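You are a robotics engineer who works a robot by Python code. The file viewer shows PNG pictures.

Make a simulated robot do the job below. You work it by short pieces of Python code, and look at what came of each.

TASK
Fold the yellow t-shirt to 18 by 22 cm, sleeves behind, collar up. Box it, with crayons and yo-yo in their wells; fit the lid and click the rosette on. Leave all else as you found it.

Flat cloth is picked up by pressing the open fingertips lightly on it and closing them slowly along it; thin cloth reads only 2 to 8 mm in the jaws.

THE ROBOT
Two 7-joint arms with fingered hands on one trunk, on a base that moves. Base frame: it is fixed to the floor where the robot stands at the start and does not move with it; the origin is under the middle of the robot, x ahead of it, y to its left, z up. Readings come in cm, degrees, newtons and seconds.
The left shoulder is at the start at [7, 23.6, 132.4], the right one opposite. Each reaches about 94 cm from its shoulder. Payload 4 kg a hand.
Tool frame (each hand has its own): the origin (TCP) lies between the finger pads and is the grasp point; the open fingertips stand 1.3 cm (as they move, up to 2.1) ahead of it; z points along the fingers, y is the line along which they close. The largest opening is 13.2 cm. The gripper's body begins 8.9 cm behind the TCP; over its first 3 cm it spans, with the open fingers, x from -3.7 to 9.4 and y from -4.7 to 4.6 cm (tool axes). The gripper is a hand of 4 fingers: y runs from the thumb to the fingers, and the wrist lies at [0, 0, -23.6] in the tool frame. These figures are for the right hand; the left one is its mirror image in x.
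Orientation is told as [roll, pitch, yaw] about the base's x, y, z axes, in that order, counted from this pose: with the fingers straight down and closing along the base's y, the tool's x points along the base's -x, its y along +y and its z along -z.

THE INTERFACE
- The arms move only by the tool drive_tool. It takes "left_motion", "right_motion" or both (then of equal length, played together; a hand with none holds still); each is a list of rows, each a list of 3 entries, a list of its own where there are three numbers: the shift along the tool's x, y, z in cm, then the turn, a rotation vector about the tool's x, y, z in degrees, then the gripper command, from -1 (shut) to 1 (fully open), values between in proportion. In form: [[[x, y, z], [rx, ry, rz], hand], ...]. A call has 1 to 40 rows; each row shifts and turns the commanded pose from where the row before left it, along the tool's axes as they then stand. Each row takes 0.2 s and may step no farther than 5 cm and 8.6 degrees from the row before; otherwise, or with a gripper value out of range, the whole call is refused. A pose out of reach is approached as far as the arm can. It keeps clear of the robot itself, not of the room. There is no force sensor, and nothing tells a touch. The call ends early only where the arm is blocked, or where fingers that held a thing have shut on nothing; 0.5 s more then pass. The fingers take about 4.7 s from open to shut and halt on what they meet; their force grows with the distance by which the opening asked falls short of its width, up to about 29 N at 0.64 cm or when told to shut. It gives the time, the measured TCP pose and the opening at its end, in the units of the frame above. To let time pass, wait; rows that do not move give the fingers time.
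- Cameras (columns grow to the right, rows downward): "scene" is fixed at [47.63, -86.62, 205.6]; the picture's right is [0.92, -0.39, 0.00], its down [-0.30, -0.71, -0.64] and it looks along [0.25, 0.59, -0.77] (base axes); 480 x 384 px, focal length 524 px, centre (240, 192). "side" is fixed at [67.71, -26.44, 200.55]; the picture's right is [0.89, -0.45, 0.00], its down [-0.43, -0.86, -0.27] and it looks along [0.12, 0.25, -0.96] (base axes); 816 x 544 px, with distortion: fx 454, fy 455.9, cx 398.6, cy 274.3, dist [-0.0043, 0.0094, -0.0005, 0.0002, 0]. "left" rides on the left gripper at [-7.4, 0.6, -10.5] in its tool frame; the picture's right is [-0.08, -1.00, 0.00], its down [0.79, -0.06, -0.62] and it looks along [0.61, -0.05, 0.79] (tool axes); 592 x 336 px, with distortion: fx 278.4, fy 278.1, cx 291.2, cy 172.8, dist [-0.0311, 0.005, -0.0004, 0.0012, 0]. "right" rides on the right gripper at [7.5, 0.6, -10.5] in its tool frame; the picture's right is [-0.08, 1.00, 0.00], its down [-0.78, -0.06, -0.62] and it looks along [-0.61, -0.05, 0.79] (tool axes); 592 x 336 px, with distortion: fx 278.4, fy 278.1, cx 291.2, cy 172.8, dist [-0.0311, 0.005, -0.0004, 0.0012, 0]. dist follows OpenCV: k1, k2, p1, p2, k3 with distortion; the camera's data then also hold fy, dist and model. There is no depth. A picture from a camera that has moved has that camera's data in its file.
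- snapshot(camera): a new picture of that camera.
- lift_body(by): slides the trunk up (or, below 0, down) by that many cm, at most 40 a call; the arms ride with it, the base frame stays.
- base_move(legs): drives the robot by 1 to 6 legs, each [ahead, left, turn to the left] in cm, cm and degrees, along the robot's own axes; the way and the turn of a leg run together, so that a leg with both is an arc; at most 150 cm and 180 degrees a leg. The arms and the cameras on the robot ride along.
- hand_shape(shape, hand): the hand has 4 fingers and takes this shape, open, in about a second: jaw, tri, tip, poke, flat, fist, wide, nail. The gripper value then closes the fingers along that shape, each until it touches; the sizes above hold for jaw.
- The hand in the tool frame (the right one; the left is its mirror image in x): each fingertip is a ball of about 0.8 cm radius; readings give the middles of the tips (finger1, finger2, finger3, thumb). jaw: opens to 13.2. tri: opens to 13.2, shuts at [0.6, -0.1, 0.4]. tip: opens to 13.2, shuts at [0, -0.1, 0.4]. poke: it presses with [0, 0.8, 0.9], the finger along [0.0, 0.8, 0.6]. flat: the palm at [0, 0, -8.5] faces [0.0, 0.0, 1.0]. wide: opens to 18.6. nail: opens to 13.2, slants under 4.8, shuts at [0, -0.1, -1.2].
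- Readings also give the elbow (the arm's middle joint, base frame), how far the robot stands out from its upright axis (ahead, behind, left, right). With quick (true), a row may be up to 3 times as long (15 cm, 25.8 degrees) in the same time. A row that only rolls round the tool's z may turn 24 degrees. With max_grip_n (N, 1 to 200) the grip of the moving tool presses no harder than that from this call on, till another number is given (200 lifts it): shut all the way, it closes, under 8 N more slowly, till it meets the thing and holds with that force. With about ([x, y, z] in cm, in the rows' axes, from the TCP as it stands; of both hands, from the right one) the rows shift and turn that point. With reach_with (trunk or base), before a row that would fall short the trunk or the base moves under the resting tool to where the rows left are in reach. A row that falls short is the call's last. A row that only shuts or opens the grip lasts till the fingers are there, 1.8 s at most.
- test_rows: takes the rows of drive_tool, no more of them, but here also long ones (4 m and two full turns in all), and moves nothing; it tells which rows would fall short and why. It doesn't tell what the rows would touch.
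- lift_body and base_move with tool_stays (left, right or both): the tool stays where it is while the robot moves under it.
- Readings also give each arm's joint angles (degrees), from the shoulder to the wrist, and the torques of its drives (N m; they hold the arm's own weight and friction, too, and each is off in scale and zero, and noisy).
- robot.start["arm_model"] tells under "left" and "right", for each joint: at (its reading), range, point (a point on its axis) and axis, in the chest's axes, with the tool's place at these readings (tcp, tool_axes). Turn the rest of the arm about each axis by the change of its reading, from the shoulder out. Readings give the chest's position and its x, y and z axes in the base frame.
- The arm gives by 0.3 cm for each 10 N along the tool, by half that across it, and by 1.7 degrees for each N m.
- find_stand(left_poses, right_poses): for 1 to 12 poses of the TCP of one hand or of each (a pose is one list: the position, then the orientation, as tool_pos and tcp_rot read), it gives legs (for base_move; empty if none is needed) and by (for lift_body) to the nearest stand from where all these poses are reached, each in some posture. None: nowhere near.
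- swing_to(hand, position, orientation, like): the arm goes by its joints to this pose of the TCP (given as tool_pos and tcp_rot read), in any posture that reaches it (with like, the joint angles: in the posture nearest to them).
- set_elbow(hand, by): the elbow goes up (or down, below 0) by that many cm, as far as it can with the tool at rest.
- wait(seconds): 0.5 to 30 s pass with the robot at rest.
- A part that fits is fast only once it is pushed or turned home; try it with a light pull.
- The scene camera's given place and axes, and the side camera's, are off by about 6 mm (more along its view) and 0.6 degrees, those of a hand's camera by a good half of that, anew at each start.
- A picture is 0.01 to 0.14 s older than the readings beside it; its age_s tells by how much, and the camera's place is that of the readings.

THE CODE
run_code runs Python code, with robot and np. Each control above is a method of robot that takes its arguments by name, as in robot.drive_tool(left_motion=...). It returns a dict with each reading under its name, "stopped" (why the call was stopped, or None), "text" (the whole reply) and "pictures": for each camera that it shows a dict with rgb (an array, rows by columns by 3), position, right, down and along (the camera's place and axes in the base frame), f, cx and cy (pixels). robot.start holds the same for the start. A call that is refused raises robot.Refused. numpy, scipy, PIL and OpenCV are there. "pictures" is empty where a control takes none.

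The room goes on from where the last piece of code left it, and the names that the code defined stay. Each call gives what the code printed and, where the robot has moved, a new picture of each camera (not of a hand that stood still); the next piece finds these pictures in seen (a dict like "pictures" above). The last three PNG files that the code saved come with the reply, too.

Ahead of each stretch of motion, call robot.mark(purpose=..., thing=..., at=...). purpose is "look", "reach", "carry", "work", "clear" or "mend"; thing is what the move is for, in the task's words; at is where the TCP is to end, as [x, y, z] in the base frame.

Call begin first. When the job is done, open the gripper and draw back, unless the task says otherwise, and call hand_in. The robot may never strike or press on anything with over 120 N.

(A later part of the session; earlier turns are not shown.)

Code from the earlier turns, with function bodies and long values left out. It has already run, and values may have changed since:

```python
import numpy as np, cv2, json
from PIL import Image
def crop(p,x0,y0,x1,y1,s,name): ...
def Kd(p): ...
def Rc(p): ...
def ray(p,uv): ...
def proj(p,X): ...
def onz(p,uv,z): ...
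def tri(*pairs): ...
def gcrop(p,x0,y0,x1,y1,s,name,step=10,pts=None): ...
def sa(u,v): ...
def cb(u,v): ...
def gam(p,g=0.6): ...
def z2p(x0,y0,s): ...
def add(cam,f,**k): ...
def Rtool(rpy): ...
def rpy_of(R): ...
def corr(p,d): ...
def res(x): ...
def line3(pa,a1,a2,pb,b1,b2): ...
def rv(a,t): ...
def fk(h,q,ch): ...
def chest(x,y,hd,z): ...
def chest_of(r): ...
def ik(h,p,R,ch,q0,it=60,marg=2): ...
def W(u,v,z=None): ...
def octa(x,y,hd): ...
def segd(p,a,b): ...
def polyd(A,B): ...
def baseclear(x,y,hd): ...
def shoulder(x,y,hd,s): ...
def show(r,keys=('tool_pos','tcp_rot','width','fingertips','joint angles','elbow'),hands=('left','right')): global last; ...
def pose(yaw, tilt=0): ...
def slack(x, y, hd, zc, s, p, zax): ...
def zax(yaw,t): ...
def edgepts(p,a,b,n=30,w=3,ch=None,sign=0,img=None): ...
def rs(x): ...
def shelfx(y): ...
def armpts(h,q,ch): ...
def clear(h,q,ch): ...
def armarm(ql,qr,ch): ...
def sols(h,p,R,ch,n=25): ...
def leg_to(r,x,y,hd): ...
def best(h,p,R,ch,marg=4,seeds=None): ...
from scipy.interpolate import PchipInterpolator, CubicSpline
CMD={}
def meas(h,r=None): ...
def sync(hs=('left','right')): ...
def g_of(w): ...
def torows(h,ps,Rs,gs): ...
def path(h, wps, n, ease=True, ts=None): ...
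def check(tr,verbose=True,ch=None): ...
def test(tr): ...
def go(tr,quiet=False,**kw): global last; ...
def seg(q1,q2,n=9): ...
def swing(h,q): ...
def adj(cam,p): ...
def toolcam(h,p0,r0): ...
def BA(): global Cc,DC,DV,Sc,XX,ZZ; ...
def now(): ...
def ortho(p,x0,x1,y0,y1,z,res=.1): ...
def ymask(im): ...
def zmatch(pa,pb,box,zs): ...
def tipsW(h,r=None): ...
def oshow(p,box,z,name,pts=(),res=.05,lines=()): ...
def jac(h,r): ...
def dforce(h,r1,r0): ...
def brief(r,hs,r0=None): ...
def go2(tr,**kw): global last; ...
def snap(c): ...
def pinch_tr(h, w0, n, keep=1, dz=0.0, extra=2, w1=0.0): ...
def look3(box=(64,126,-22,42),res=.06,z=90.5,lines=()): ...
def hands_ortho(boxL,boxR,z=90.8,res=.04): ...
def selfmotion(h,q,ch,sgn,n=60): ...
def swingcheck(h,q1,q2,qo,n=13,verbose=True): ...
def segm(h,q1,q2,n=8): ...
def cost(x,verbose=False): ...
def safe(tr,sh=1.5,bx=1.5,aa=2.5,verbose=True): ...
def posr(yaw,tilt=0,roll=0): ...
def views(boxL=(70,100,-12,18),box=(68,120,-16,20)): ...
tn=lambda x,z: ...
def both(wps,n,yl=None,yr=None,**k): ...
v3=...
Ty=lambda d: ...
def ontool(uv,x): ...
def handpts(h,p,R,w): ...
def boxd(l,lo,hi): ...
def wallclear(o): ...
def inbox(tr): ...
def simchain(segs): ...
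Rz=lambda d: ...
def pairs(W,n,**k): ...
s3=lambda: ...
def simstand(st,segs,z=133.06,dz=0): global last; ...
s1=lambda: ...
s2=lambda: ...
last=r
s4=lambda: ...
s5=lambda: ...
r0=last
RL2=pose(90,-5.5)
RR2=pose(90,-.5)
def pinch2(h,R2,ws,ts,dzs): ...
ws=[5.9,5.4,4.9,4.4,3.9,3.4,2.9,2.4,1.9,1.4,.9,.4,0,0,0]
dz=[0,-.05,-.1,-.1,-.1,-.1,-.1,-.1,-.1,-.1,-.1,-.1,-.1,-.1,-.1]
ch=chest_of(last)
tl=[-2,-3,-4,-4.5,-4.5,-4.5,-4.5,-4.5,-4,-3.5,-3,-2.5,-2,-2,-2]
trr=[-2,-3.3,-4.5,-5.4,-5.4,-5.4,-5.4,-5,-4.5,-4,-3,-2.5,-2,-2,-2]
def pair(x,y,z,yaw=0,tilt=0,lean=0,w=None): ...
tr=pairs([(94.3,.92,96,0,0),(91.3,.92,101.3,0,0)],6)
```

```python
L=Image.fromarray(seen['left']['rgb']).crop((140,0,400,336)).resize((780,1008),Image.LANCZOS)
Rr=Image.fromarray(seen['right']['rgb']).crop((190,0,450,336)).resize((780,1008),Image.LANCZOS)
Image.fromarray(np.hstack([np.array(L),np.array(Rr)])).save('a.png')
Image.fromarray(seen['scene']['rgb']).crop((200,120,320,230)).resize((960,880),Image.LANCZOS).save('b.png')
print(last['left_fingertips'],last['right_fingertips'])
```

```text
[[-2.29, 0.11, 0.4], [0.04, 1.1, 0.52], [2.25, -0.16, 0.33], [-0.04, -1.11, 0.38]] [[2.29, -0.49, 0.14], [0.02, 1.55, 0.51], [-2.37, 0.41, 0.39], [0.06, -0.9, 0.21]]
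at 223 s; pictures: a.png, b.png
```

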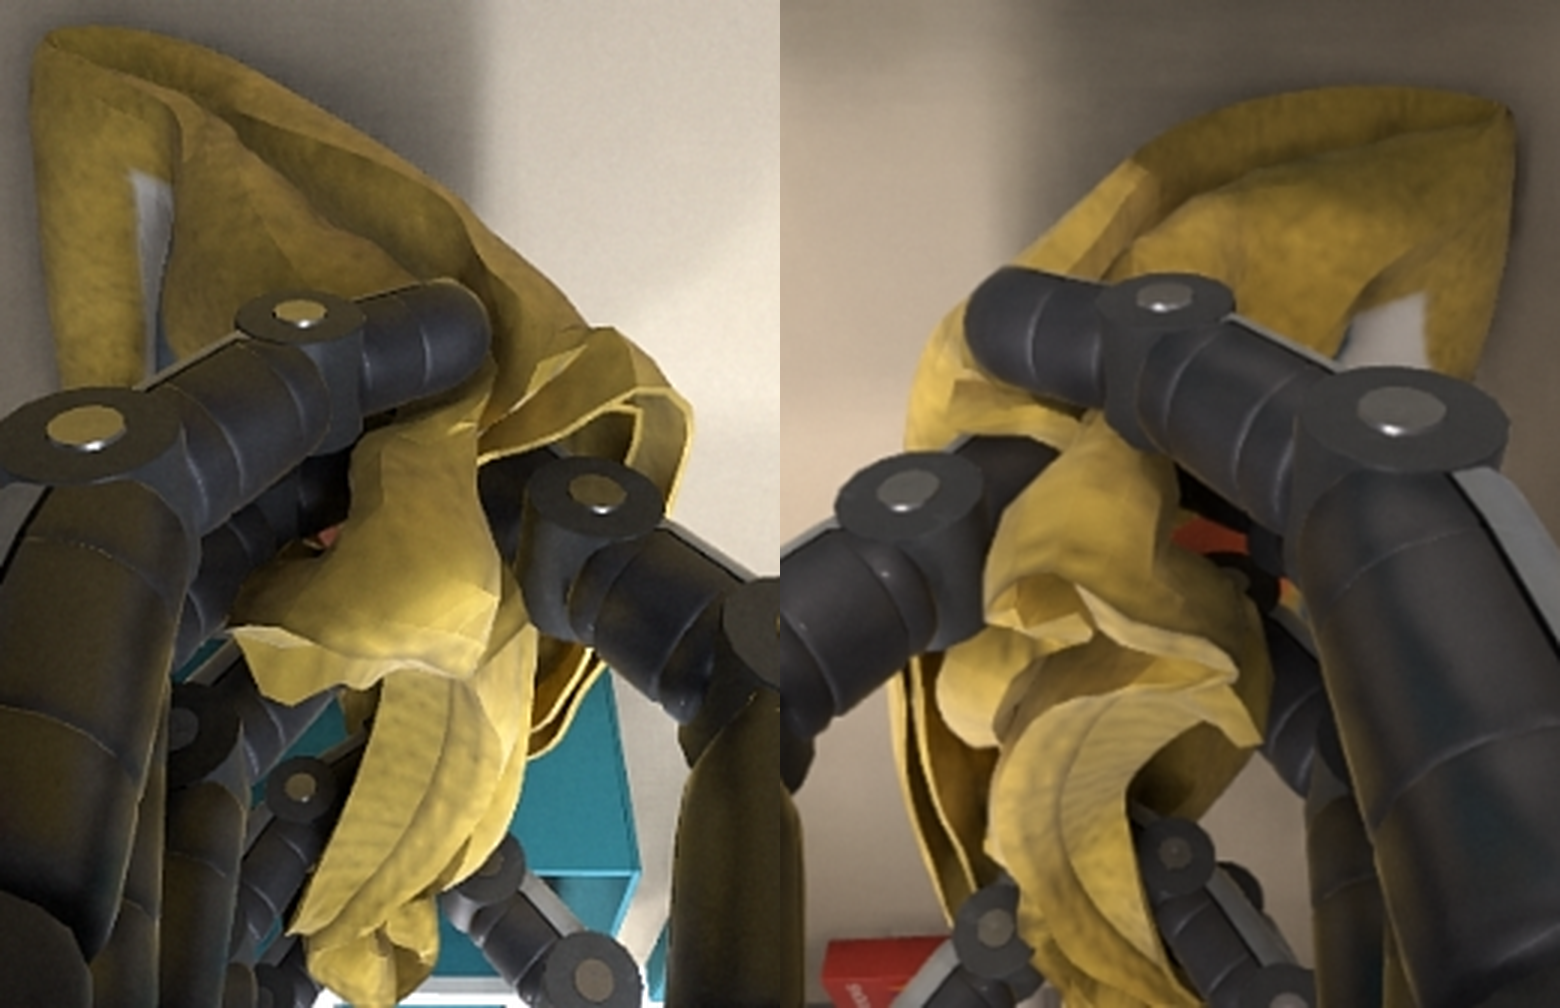

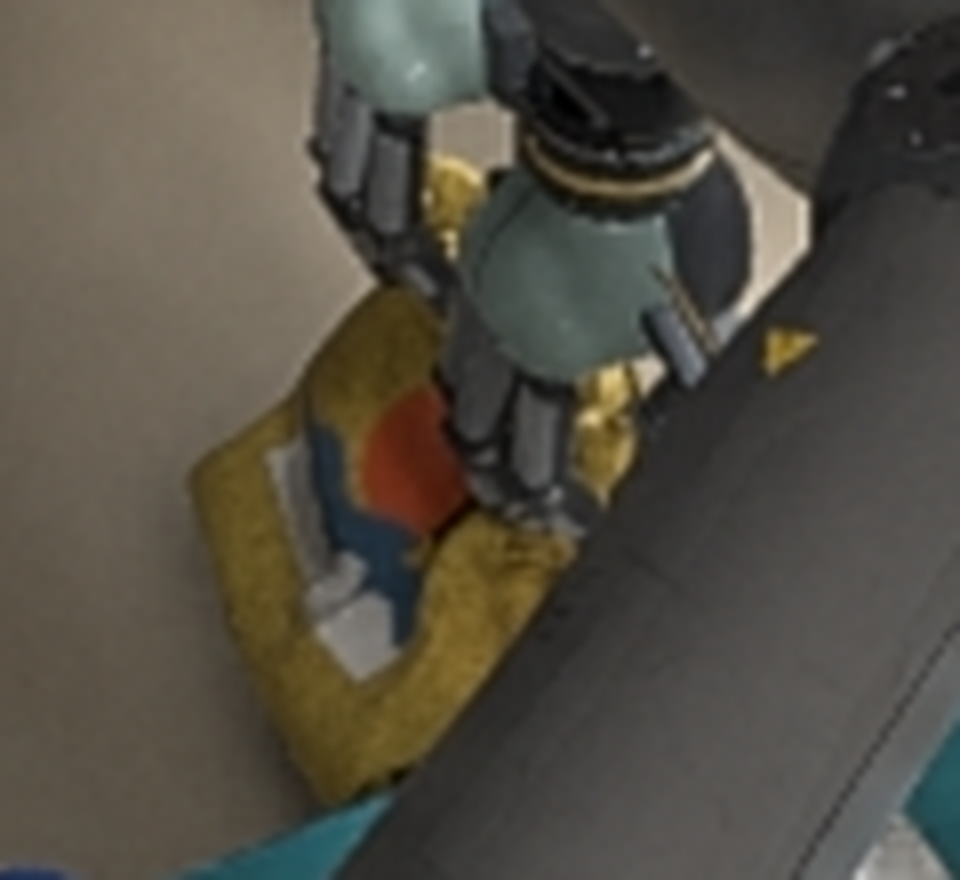

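```python
tr=pairs([(86,.9,107,0,-2),(83.5,0.3,116,0,-4),(82,-5,121.5,1,-5),(79.5,-17,122,3,-7,2),(78.3,-23.8,118.5,3.5,-8,3.5),(77.8,-24.8,113,3.5,-8,4.5)],22)
inbox(tr)
if safe(tr,bx=1,aa=1.5):
    robot.mark(purpose='carry',thing='yellow t-shirt',at=[77.8,-24.8,113])
    r=go2(tr);brief(r,['left','right']);print(r['right_elbow'],r['left_elbow'],r['chest position'])
```

```text
left {'front': 13.1, 'back': 18.1, 'left': 12.7, 'right': 27.3, 'insert': 21.7}
right {'front': 12.9, 'back': 9.0, 'left': 4.4, 'right': 17.4, 'insert': 15.9}
left err 0.0 shelf,box [ 7.8 20.2] ymax 24.5 qend [ 119.    7. -101.  108.  -74.   33.   -8.] step 3.3 0.9
right err 0.0 shelf,box [ 8.7 10.8] ymax -0.4 qend [117.  45. -96. 138. -77.  28.  26.] step 3.2 0.9
arm-arm 3.3 | every row is in reach | OK
left cmdz 113.00 d [-0.07 -0.01  0.02] w 0.15 f2 [0.04 1.1  0.52] th [-0.04 -1.11  0.38] tipz [112.65 112.49] F 
right cmdz 113.00 d [-0.01  0.05 -0.09] w 0.3 f2 [0.02 1.55 0.51] th [ 0.06 -0.9   0.21] tipz [112.62 112.58] F 
[85.81, -61.27, 149.49] [64.69, 5.31, 152.52] [41.77, -31.35, 133.06]
at 230 s; pictures: scene, right, left, side
```

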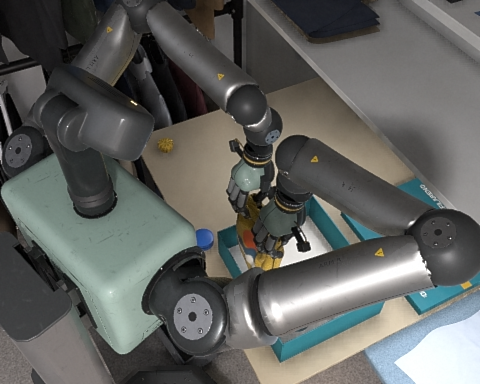

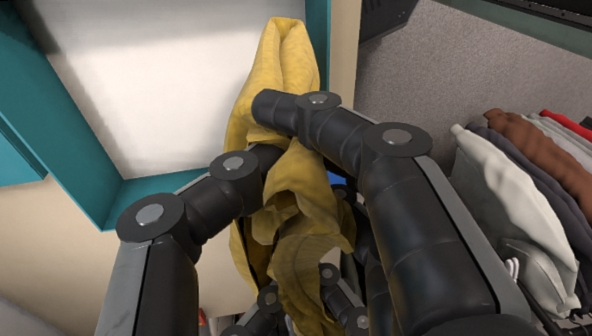

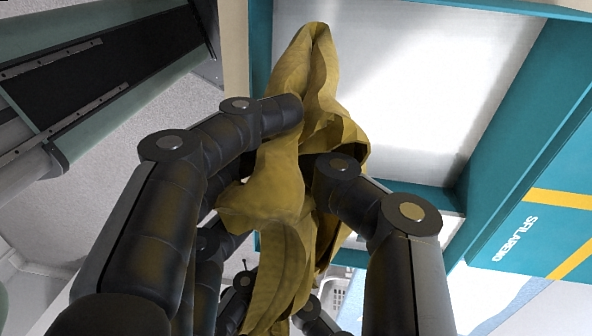

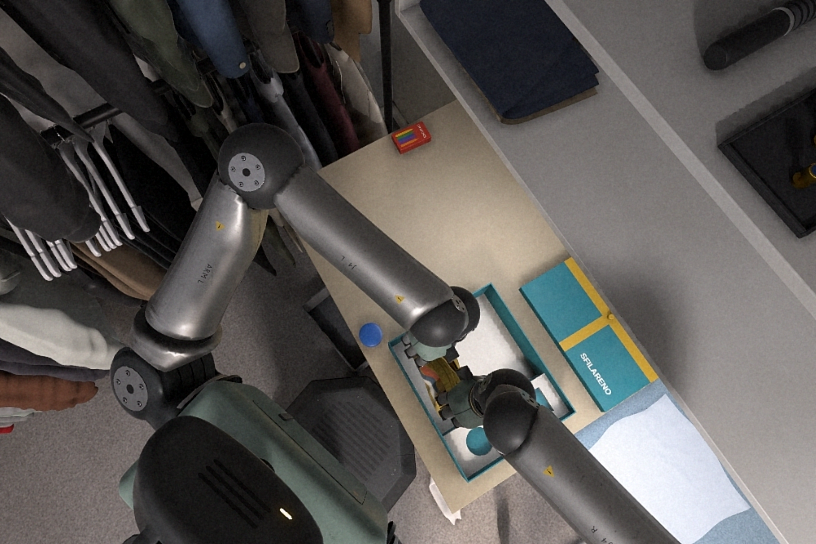

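```python
PL=adj('left',seen['left']);PR=adj('right',seen['right'])
for P,uv in((PL,(316,22)),(PR,(287,17))):
    print([onz(P,uv,z).round(1) for z in(94,96,97,98,99)])
print(onz(PR,(123,180),91),onz(PL,(276,2),91),onz(PL,(455,187),91))
```

```text
[array([ 77.1, -16.2,  94. ]), array([ 77.1, -15.9,  96. ]), array([ 77.2, -15.7,  97. ]), array([ 77.2, -15.5,  98. ]), array([ 77.2, -15.3,  99. ])]
[array([ 75.6, -32.6,  94. ]), array([ 75.8, -33. ,  96. ]), array([ 76. , -33.2,  97. ]), array([ 76.1, -33.4,  98. ]), array([ 76.3, -33.6,  99. ])]
[ 98.91 -12.63  91.  ] [ 72.55 -15.59  91.  ] [100.72 -34.3   91.  ]
at 230 s; pictures: none, as the robot has not moved
```

```python
tr=pairs([(76.2,-24.9,109.3,4.5,-9,4.5),(78.8,-24.8,106.8,4.5,-8,4.5),(84,-24.5,104,4,-6,4.5),(88,-24.25,99.5,3.5,-6,4.5),(90.0,-24.1,94.6,3.5,-8,4.5)],16)
inbox(tr)
if safe(tr,bx=-9,aa=1.5):
    robot.mark(purpose='carry',thing='yellow t-shirt',at=[90,-24.1,94.6])
    r=go2(tr);brief(r,['left','right']);print(r['right_elbow'],r['left_elbow'],r['chest position']);v3((68,104,-40,-10),92)
```

```text
left {'front': 7.9, 'back': 3.4, 'left': 1.9, 'right': 23.7, 'insert': 14.2}
right {'front': 8.0, 'back': 3.4, 'left': 14.4, 'right': 6.2, 'insert': 2.0}
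left err 0.0 shelf,box [9.7 2.3] ymax 11.2 qend [ 104.  -11. -128.   75.  -56.   31.  -22.] step 2.0 0.8
right err 0.0 shelf,box [7.2 2.3] ymax -26.2 qend [ 106.   38. -127.  110.  -57.   11.   -0.] step 2.0 0.9
arm-arm 3.8 | every row is in reach | OK
left cmdz 94.60 d [-0.1   0.02  0.01] w 0.15 f2 [0.04 1.1  0.52] th [-0.04 -1.11  0.38] tipz [94.25 94.08] F 
right cmdz 94.60 d [-0.06  0.08 -0.01] w 0.3 f2 [0.02 1.55 0.51] th [-0.01 -0.8   0.24] tipz [94.3  94.24] F 
[90.69, -57.21, 139.19] [72.4, -1.81, 139.59] [41.85, -31.43, 133.11]
at 234 s; pictures: scene, right, left, side, a.png
```

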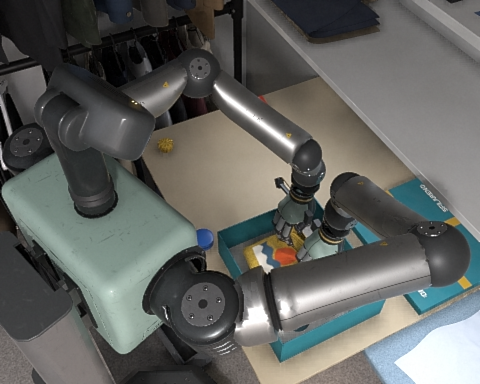

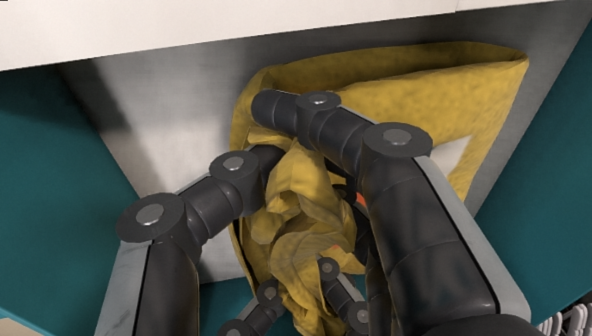

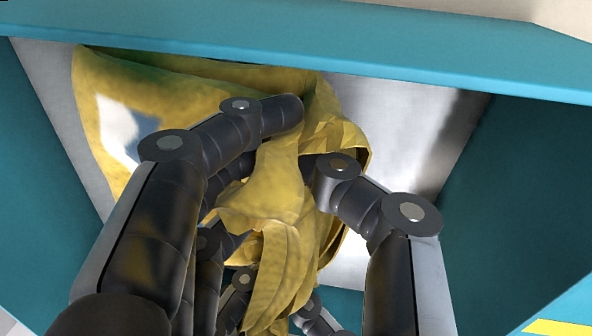

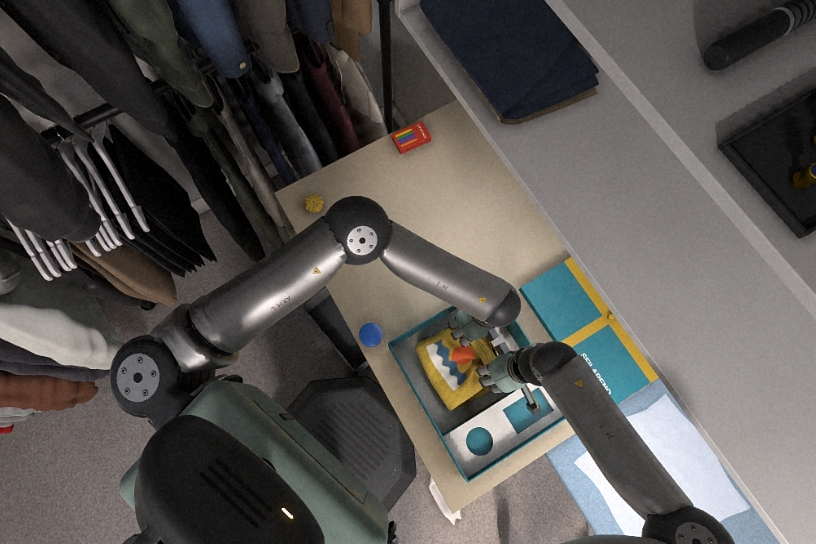

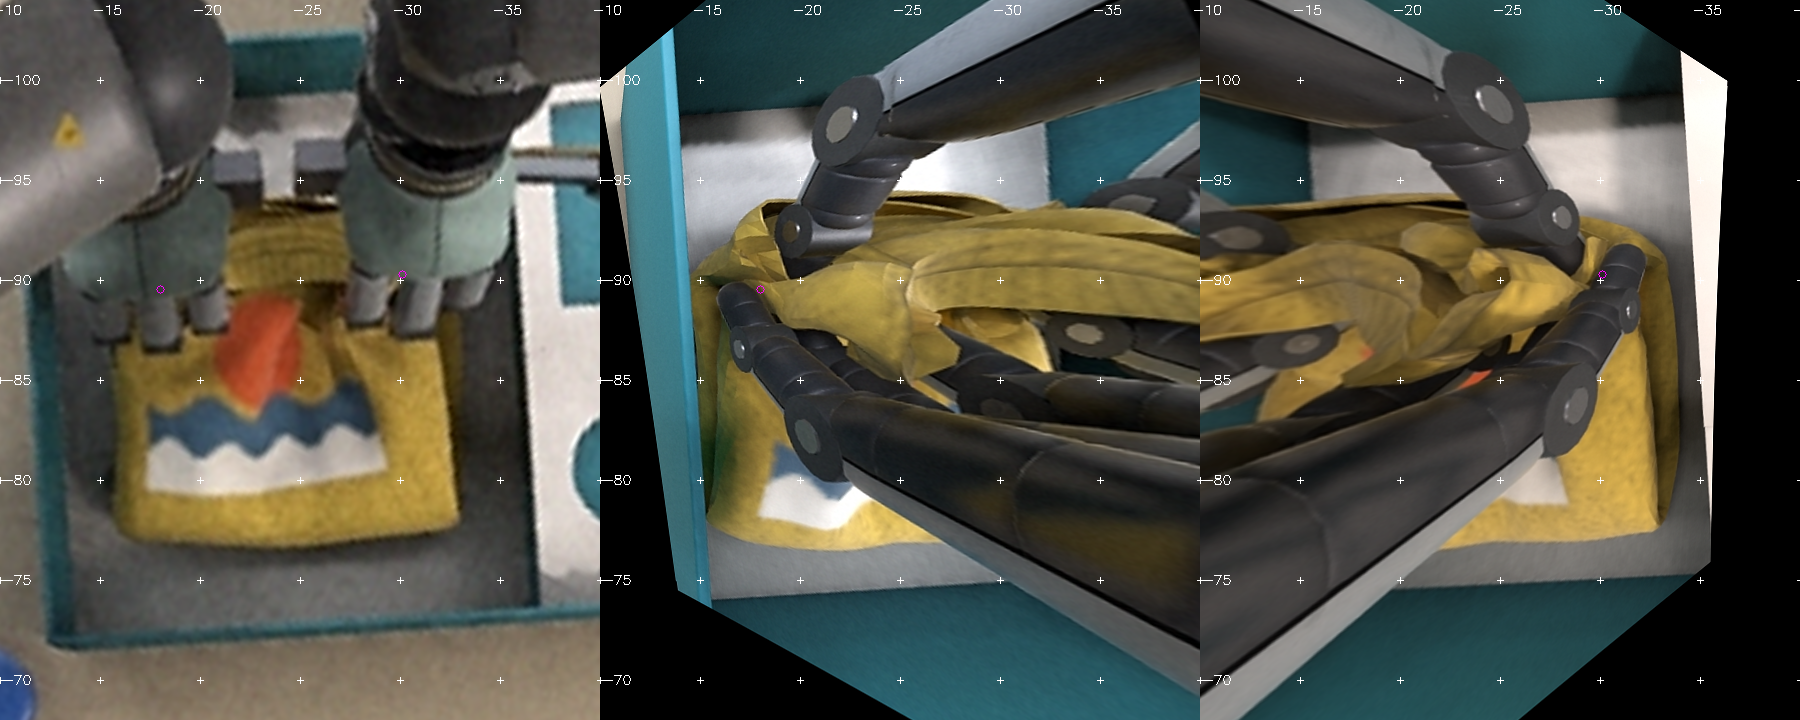

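```python
tr=pairs([(89.2,-24.2,93.3,3.5,-8,4.5),(88.2,-24.3,92.7,3.5,-8,4.5)],5)
inbox(tr)
if safe(tr,bx=-9,aa=1.5):
    robot.mark(purpose='carry',thing='yellow t-shirt',at=[88.2,-24.3,92.7])
    r=go2(tr);brief(r,['left','right']);v3((68,104,-40,-10),92)
```

```text
left {'front': 11.3, 'back': 3.6, 'left': 1.8, 'right': 23.6, 'insert': 14.1}
right {'front': 11.3, 'back': 3.6, 'left': 14.5, 'right': 5.2, 'insert': 1.7}
left err 0.0 shelf,box [9.8 0.4] ymax 4.1 qend [ 102.   -9. -127.   79.  -55.   27.  -20.] step 0.6 0.0
right err 0.0 shelf,box [7.3 0.4] ymax -26.2 qend [ 103.   38. -127.  112.  -56.    7.    2.] step 0.6 0.0
arm-arm 3.8 | every row is in reach | OK
left cmdz 92.70 d [ 0.08 -0.    0.24] w 0.18 f2 [0.04 1.1  0.52] th [ 0.03 -1.12  0.19] tipz [92.57 92.6 ] F 
right cmdz 92.70 d [0.09 0.13 0.24] w 0.3 f2 [0.02 1.55 0.51] th [-0.02 -0.81  0.04] tipz [92.65 92.79] F
at 236 s; pictures: scene, right, left, side, a.png
```

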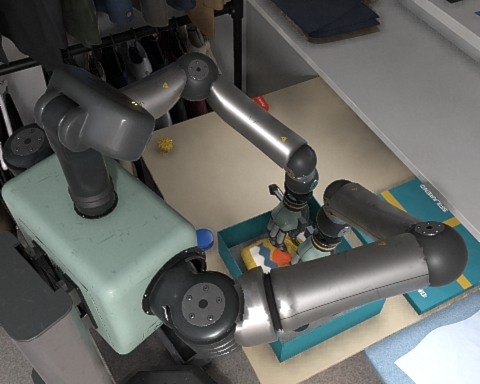

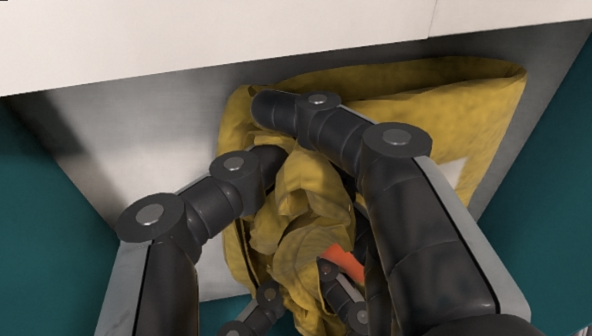

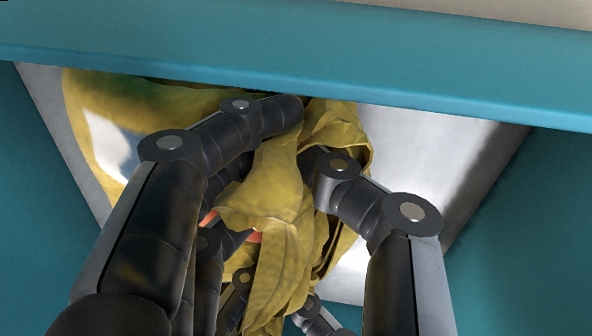

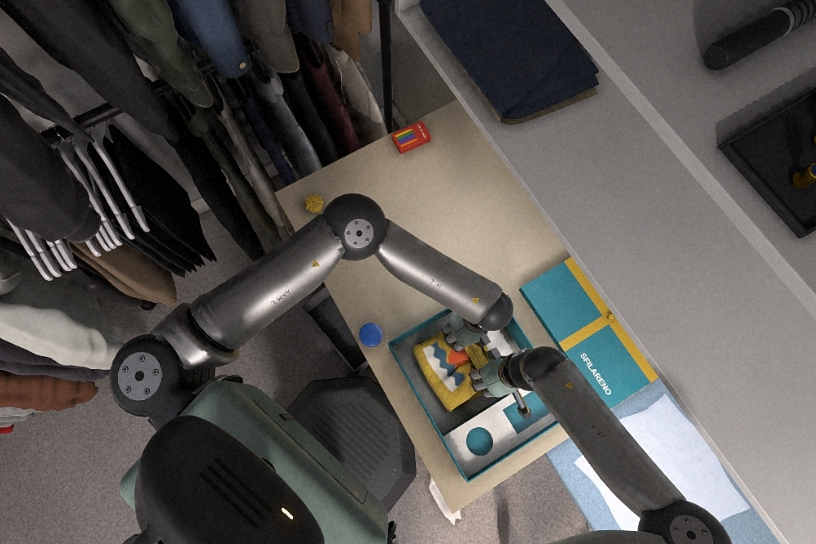

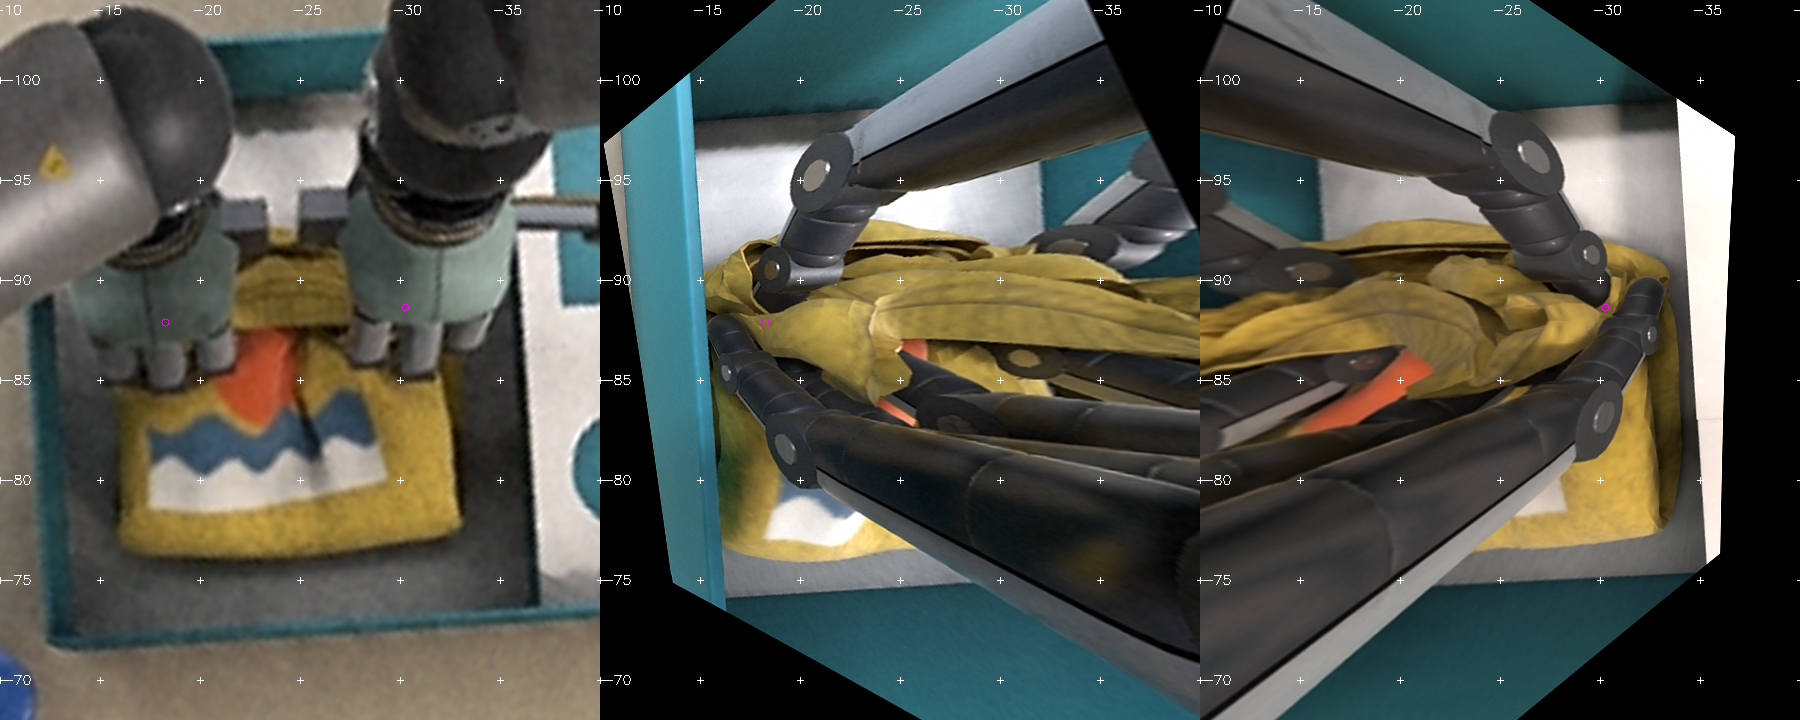

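```python
tr=pairs([(87.3,-24.35,93.3,2.5,-8,4.5),(85.2,-24.45,93.3,1.5,-8,4.5)],6)
inbox(tr)
if safe(tr,bx=-9,aa=1.5):
    robot.mark(purpose='carry',thing='yellow t-shirt',at=[85.2,-24.45,93.3])
    r=go2(tr);brief(r,['left','right']);v3((68,104,-40,-10),92)
```

```text
left {'front': 8.4, 'back': 5.5, 'left': 1.9, 'right': 23.5, 'insert': 14.1}
right {'front': 8.0, 'back': 5.5, 'left': 14.4, 'right': 5.3, 'insert': 1.7}
left err 0.0 shelf,box [11.3  0.7] ymax 6.3 qend [ 102.   -5. -122.   86.  -59.   22.  -20.] step 0.6 0.5
right err 0.0 shelf,box [8.7 0.7] ymax -26.4 qend [ 105.   38. -127.  119.  -55.    5.    8.] step 0.7 0.5
arm-arm 3.8 | every row is in reach | OK
left cmdz 93.30 d [-0.03 -0.03  0.03] w 0.15 f2 [0.04 1.1  0.52] th [ 0.03 -1.12  0.19] tipz [92.96 92.99] F 
right cmdz 93.30 d [0.04 0.1  0.05] w 0.26 f2 [0.02 1.55 0.51] th [ 0.09 -0.82  0.17] tipz [93.06 93.06] F
at 237 s; pictures: scene, right, left, side, a.png
```

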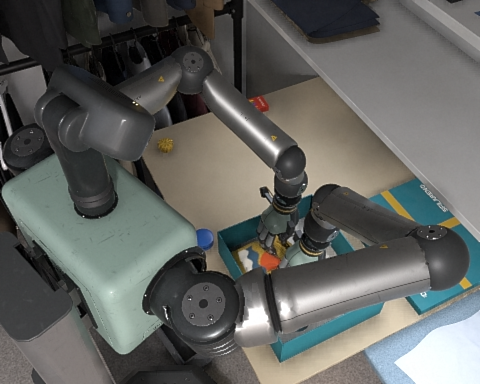

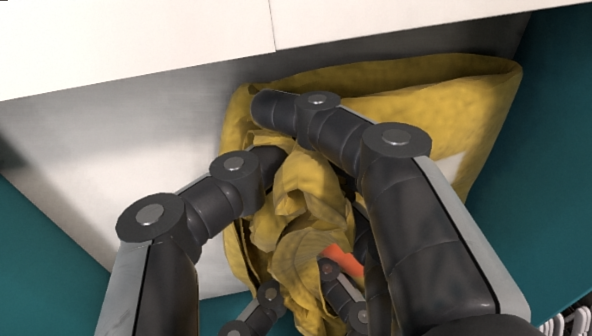

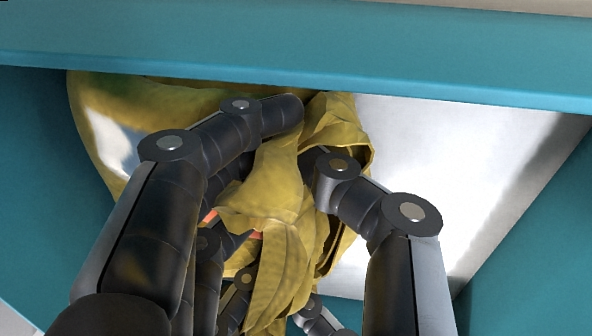

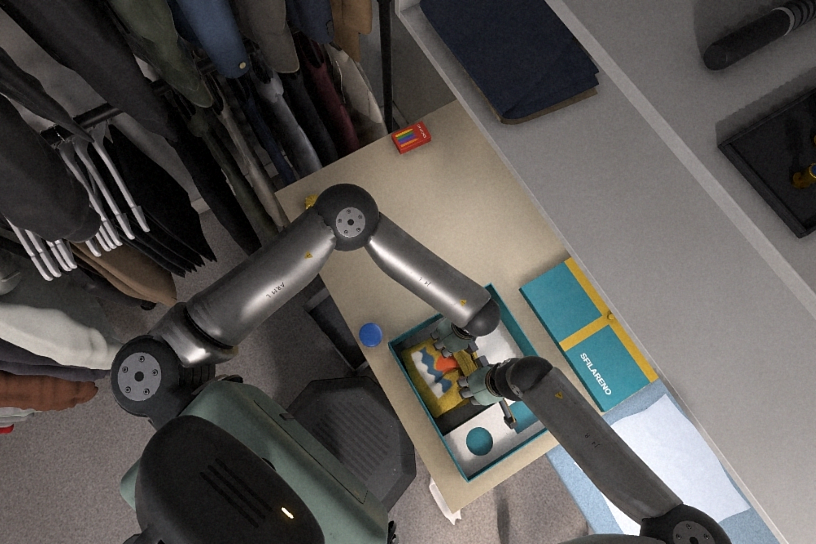

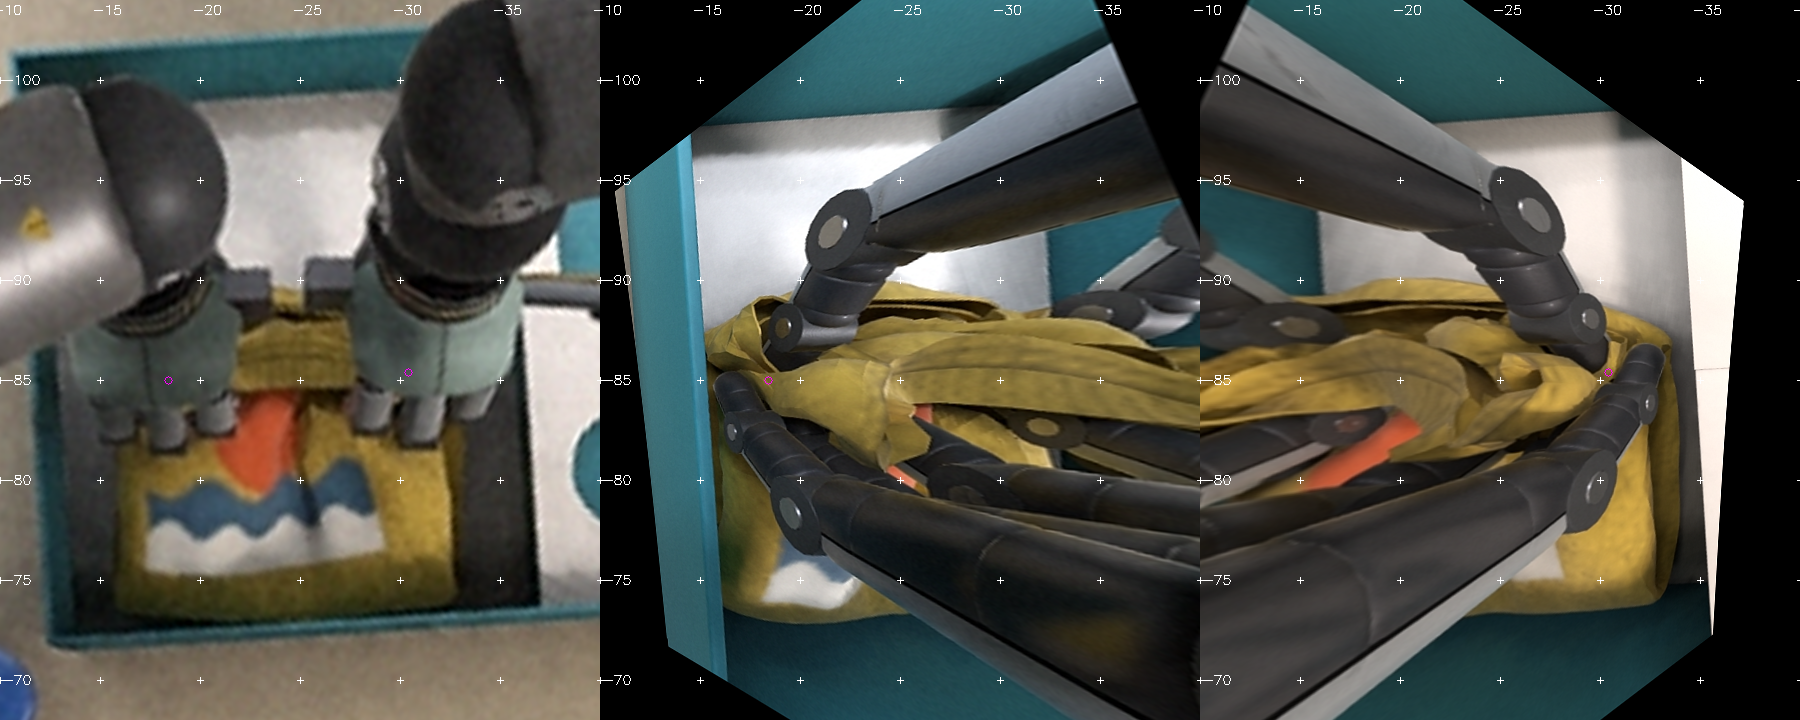

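```python
r0=last
def spread(h,yawdeg,ws,ts,Fz,Fx=None):
    i=0 if h=='left' else 1
    p,R,_=pair(87.3,-24.3,92.7,yawdeg,-8,4.5)[i];F=p+R@[0,1.05,.5];F[2]=Fz;ps=[];Rs=[]
    for w,t in zip(ws,ts):
        Rn=pair(0,0,0,yawdeg,t,4.5)[i][1];ps.append(F-Rn@[0,max(w,.5)/2+.8,.5]);Rs.append(Rn)
    return np.array(ps),Rs,np.array([g_of(w) for w in ws])
t1=pairs([(86.7,-24.35,93.2,2.5,-8,4.5),(87.3,-24.3,92.75,3,-8,4.5)],4)
ws=[.6,1.2,1.8,2.4,3,3.6,4.2,4.8,5.4,5.8,5.8];ts=[-8,-7.5,-6.5,-5.7,-5,-4.5,-4.1,-3.8,-3.5,-3.3,-3.3]
tr={}
for h in t1:
    t2=spread(h,3,ws,ts,92.35);tr[h]=(np.vstack([t1[h][0],t2[0]]),list(t1[h][1])+t2[1],np.r_[t1[h][2],t2[2]])
print(tr['left'][0][3:6],tr['left'][0][-1]);inbox(tr)
if safe(tr,bx=-9,aa=1.5):
    robot.mark(purpose='work',thing='yellow t-shirt',at=[90,-24.2,92.7])
    r=go2(tr);brief(r,['left','right'],r0);v3((68,104,-40,-10),92)
```

```text
[[ 86.98 -18.23  92.75]
 [ 87.03 -18.23  92.69]
 [ 87.33 -18.22  92.66]] [ 89.59 -18.1   92.64]
left {'front': 8.9, 'back': 2.0, 'left': 1.8, 'right': 23.5, 'insert': 14.1}
right {'front': 8.5, 'back': 2.2, 'left': 14.4, 'right': 5.2, 'insert': 1.7}
left err 0.0 shelf,box [11.4  0.4] ymax 6.1 qend [ 100.   -7. -124.   79.  -57.   20.  -22.] step 0.6 1.0
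right err 0.0 shelf,box [8.7 0.4] ymax -26.3 qend [ 104.   37. -128.  113.  -55.    3.    3.] step 0.7 1.0
arm-arm 3.8 | every row is in reach | OK
left cmdz 92.64 d [-0.    0.04  0.05] w 6.03 f2 [0.   4.13 0.44] th [-0.03 -3.72  0.42] tipz [92.49 92.06] F [-2. -1.  2.]
right cmdz 92.63 d [0.03 0.08 0.05] w 5.99 f2 [-0.08  4.2   0.5 ] th [ 0.05 -3.8   0.3 ] tipz [92.43 92.16] F [-2. -1.  1.]
at 242 s; pictures: scene, right, left, side, a.png
```

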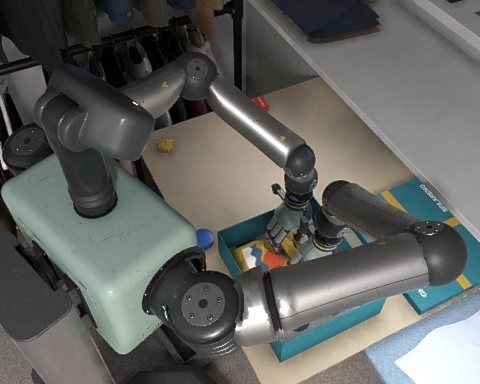

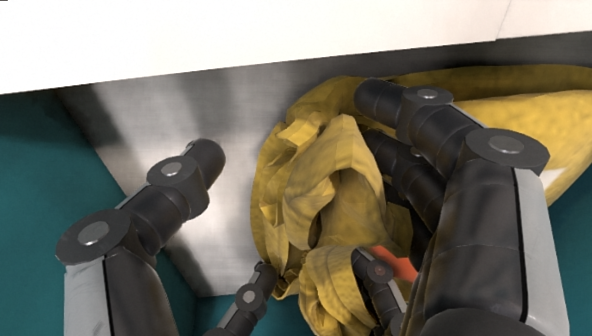

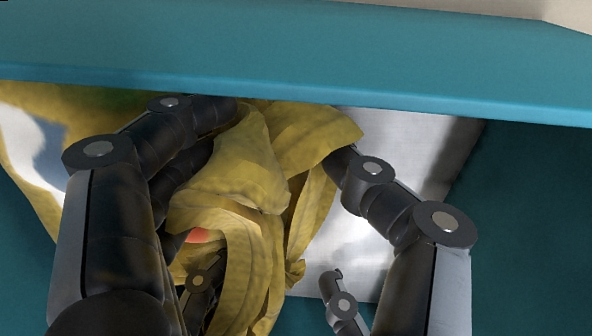

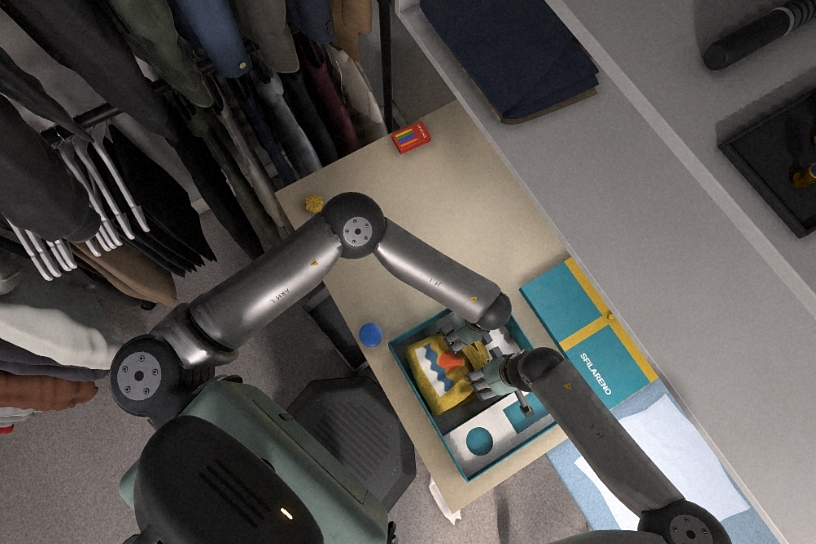

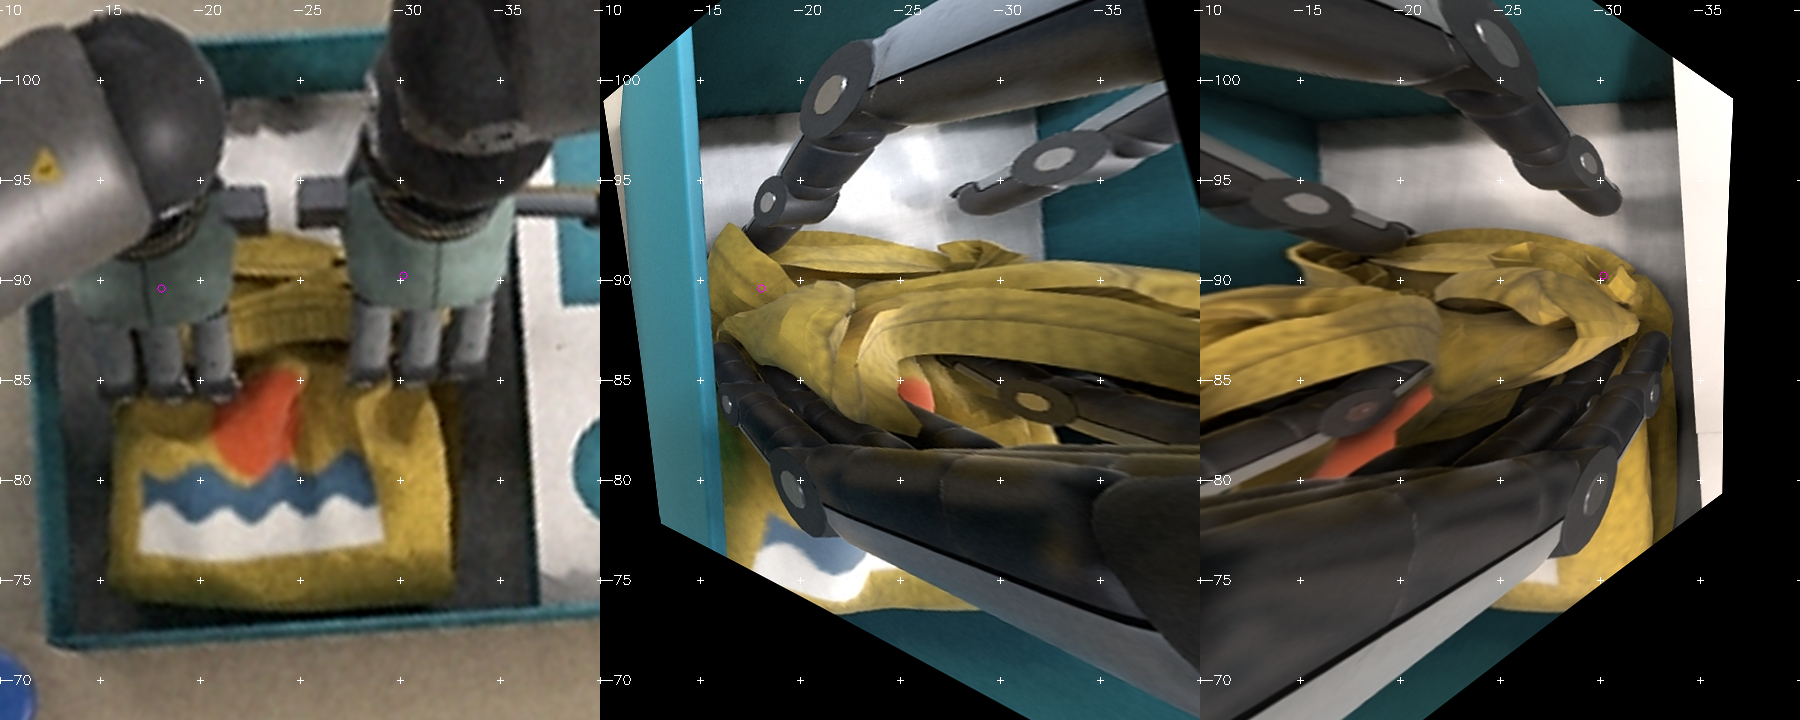

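```python
def fpair(fx,fz,tilt,w,yaw=3.5,lean=4.5,half=6.075):
    # pose pair from the middle finger's tip (mean x, z) along the compartment's axis
    yc=-24.35+(fx-86.2)*np.tan(np.radians(3.5));out=[]
    for i,s in((0,1),(1,-1)):
        Rn=pair(0,0,0,yaw,tilt,lean)[i][1];F=np.array([fx,yc,fz])+Rz(yaw)@[0,s*half,0]
        out.append((F-Rn@[0,w/2+.8,.5],Rn,w))
    return out
def fpairs(W,n,hs=('left','right'),**k):
    # interpolate in fingertip space
    W=np.array(W,float);d=np.maximum(np.hypot(*np.diff(W[:,:2],axis=0).T),np.abs(np.diff(W[:,2]))*.2)+.05;ts=np.r_[0,np.cumsum(d)]/d.sum()
    t=np.arange(1,n+1)/n;t=.5*t+.5*(3*t*t-2*t**3);Y=PchipInterpolator(ts,W)(t);P=[fpair(*y,**k) for y in Y]
    return {h:(np.array([p[i][0] for p in P]),[p[i][1] for p in P],np.array([g_of(p[i][2]) for p in P])) for i,h in enumerate(('left','right')) if h in hs}
print(fpair(86.25,92.35,-3.3,5.8)[0][0],CMD['left'][0],fpair(86.25,92.35,-3.3,5.8)[1][0],CMD['right'][0])
W=[(86.25,92.35,-3.3,5.8),(86.8,93.5,10,7),(88.3,93.7,27,8.5),(91,93.7,42,10),(94,93.6,48,10.5),(96.3,93.5,48,10.5)]
tr=fpairs(W,18);inbox(tr);ok=safe(tr,bx=-9,aa=1.5)
for i in range(0,18,2): print(wallclear(handpts('left',tr['left'][0][i],tr['left'][1][i],(tr['left'][2][i]+1)*6.6)))
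```

```text
[ 89.59 -18.05  92.64] [ 89.59 -18.1   92.64] [ 90.34 -30.22  92.63] [ 90.23 -30.23  92.63]
left {'front': 10.9, 'back': 0.4, 'left': 1.9, 'right': 23.7, 'insert': 14.1}
right {'front': 10.9, 'back': 0.4, 'left': 14.5, 'right': 5.5, 'insert': 1.6}
left err 0.0 shelf,box [11.8  0.9] ymax 9.3 qend [ 104.   -2. -129.  101.  -40.  -40.  -12.] step 1.0 5.5
right err 0.0 shelf,box [9.1 0.9] ymax -24.3 qend [ 107.   23. -137.  125.  -68.  -53.   32.] step 1.0 5.5
arm-arm 2.3 | every row is in reach | OK
{'front': 11.1, 'back': 2.0, 'left': 1.9, 'right': 23.7, 'insert': 14.2}
{'front': 10.9, 'back': 2.1, 'left': 1.9, 'right': 23.7, 'insert': 14.2}
{'front': 10.9, 'back': 2.3, 'left': 1.9, 'right': 23.7, 'insert': 14.2}
{'front': 11.1, 'back': 1.6, 'left': 1.9, 'right': 23.7, 'insert': 14.2}
{'front': 11.7, 'back': 0.4, 'left': 1.9, 'right': 23.7, 'insert': 14.2}
{'front': 11.9, 'back': 1.5, 'left': 1.9, 'right': 23.7, 'insert': 14.2}
{'front': 12.7, 'back': 2.7, 'left': 1.9, 'right': 23.7, 'insert': 14.2}
{'front': 14.1, 'back': 3.7, 'left': 1.9, 'right': 23.7, 'insert': 14.1}
{'front': 15.3, 'back': 2.7, 'left': 1.9, 'right': 23.7, 'insert': 14.1}
at 242 s; pictures: scene, side
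```

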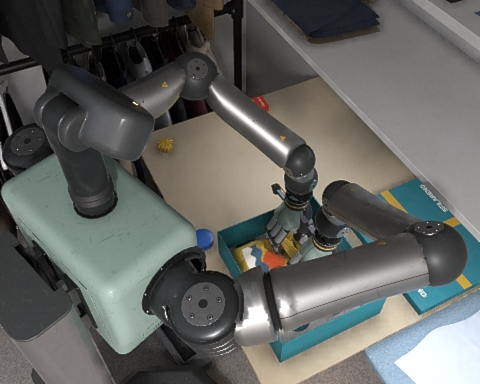

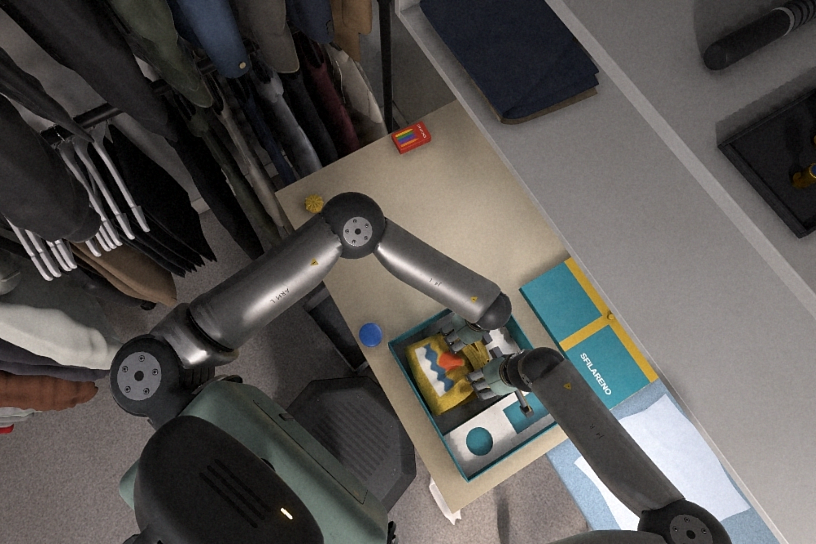

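```python
W=[(86.25,92.35,-3.3,5.8),(86.7,93.4,13,6.8),(87.6,93.7,34,8.3),(89.5,93.7,46,10),(91.8,93.7,49,10.5)]
tr=fpairs(W,15);inbox(tr)
if safe(tr,bx=-9,aa=1.5):
    robot.mark(purpose='work',thing='yellow t-shirt',at=[96,-23.8,98])
    r=go2(tr);brief(r,['left','right']);v3((68,104,-40,-10),92.5)
```

```text
left {'front': 9.3, 'back': 2.1, 'left': 1.9, 'right': 23.7, 'insert': 14.2}
right {'front': 9.3, 'back': 2.1, 'left': 14.5, 'right': 5.5, 'insert': 1.6}
left err 0.0 shelf,box [11.9  0.8] ymax 9.4 qend [ 105.   -2. -128.  110.  -46.  -47.   -4.] step 0.9 5.6
right err 0.0 shelf,box [9.1 0.8] ymax -23.5 qend [ 108.    9. -141.  131.  -81.  -52.   59.] step 0.9 5.6
arm-arm 1.1 | every row is in reach | NOT OK
at 242 s; pictures: scene, side
```

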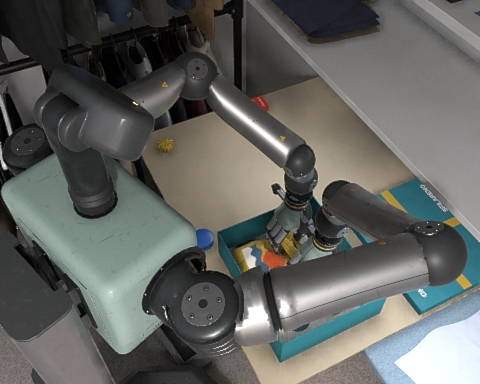

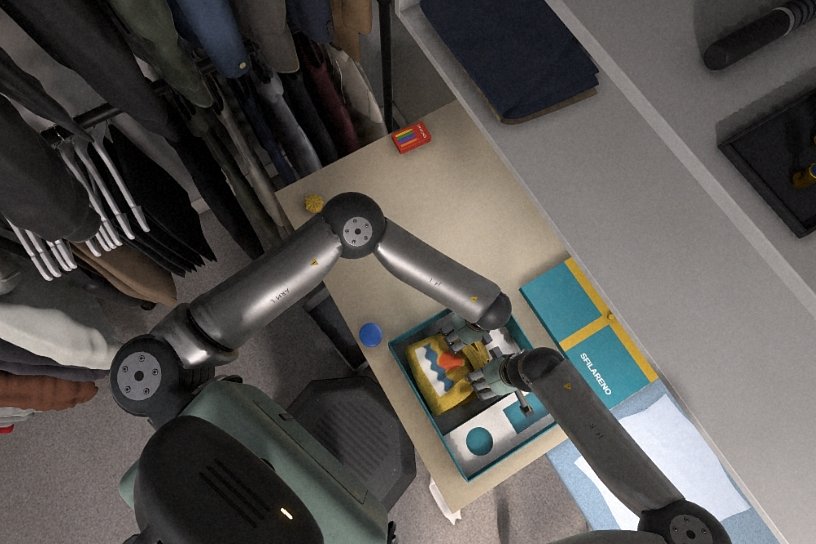

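```python
W=[(86.25,92.35,-3.3,5.8),(86.7,93.4,13,6.8),(87.6,93.7,33,8.4),(89.5,93.7,42,10.4),(91.8,93.7,44,11.2)]
tr=fpairs(W,15);inbox(tr)
if safe(tr,bx=-9,aa=1.0):
    robot.mark(purpose='work',thing='yellow t-shirt',at=[96,-23.8,98])
    r=go2(tr);brief(r,['left','right']);v3((68,104,-40,-10),92.5)
```

```text
left {'front': 10.0, 'back': 1.8, 'left': 1.9, 'right': 23.7, 'insert': 14.2}
right {'front': 10.0, 'back': 1.8, 'left': 14.5, 'right': 5.5, 'insert': 1.7}
left err 0.0 shelf,box [11.9  0.8] ymax 9.5 qend [ 106.   -1. -126.  108.  -46.  -39.   -7.] step 1.3 5.0
right err 0.0 shelf,box [9.1 0.8] ymax -24.6 qend [ 108.   20. -135.  130.  -74.  -49.   40.] step 1.3 5.0
arm-arm 2.3 | every row is in reach | OK
left cmdz 98.51 d [-0.06  0.08  0.01] w 11.03 f2 [0.06 6.29 0.58] th [ 0.02 -6.55  0.37] tipz [ 93.73 102.81] F 
right cmdz 98.50 d [0.01 0.08 0.02] w 11.17 f2 [0.02 6.36 0.65] th [-0.04 -6.56  0.43] tipz [ 93.63 102.78] F
at 245 s; pictures: scene, right, left, side, a.png
```

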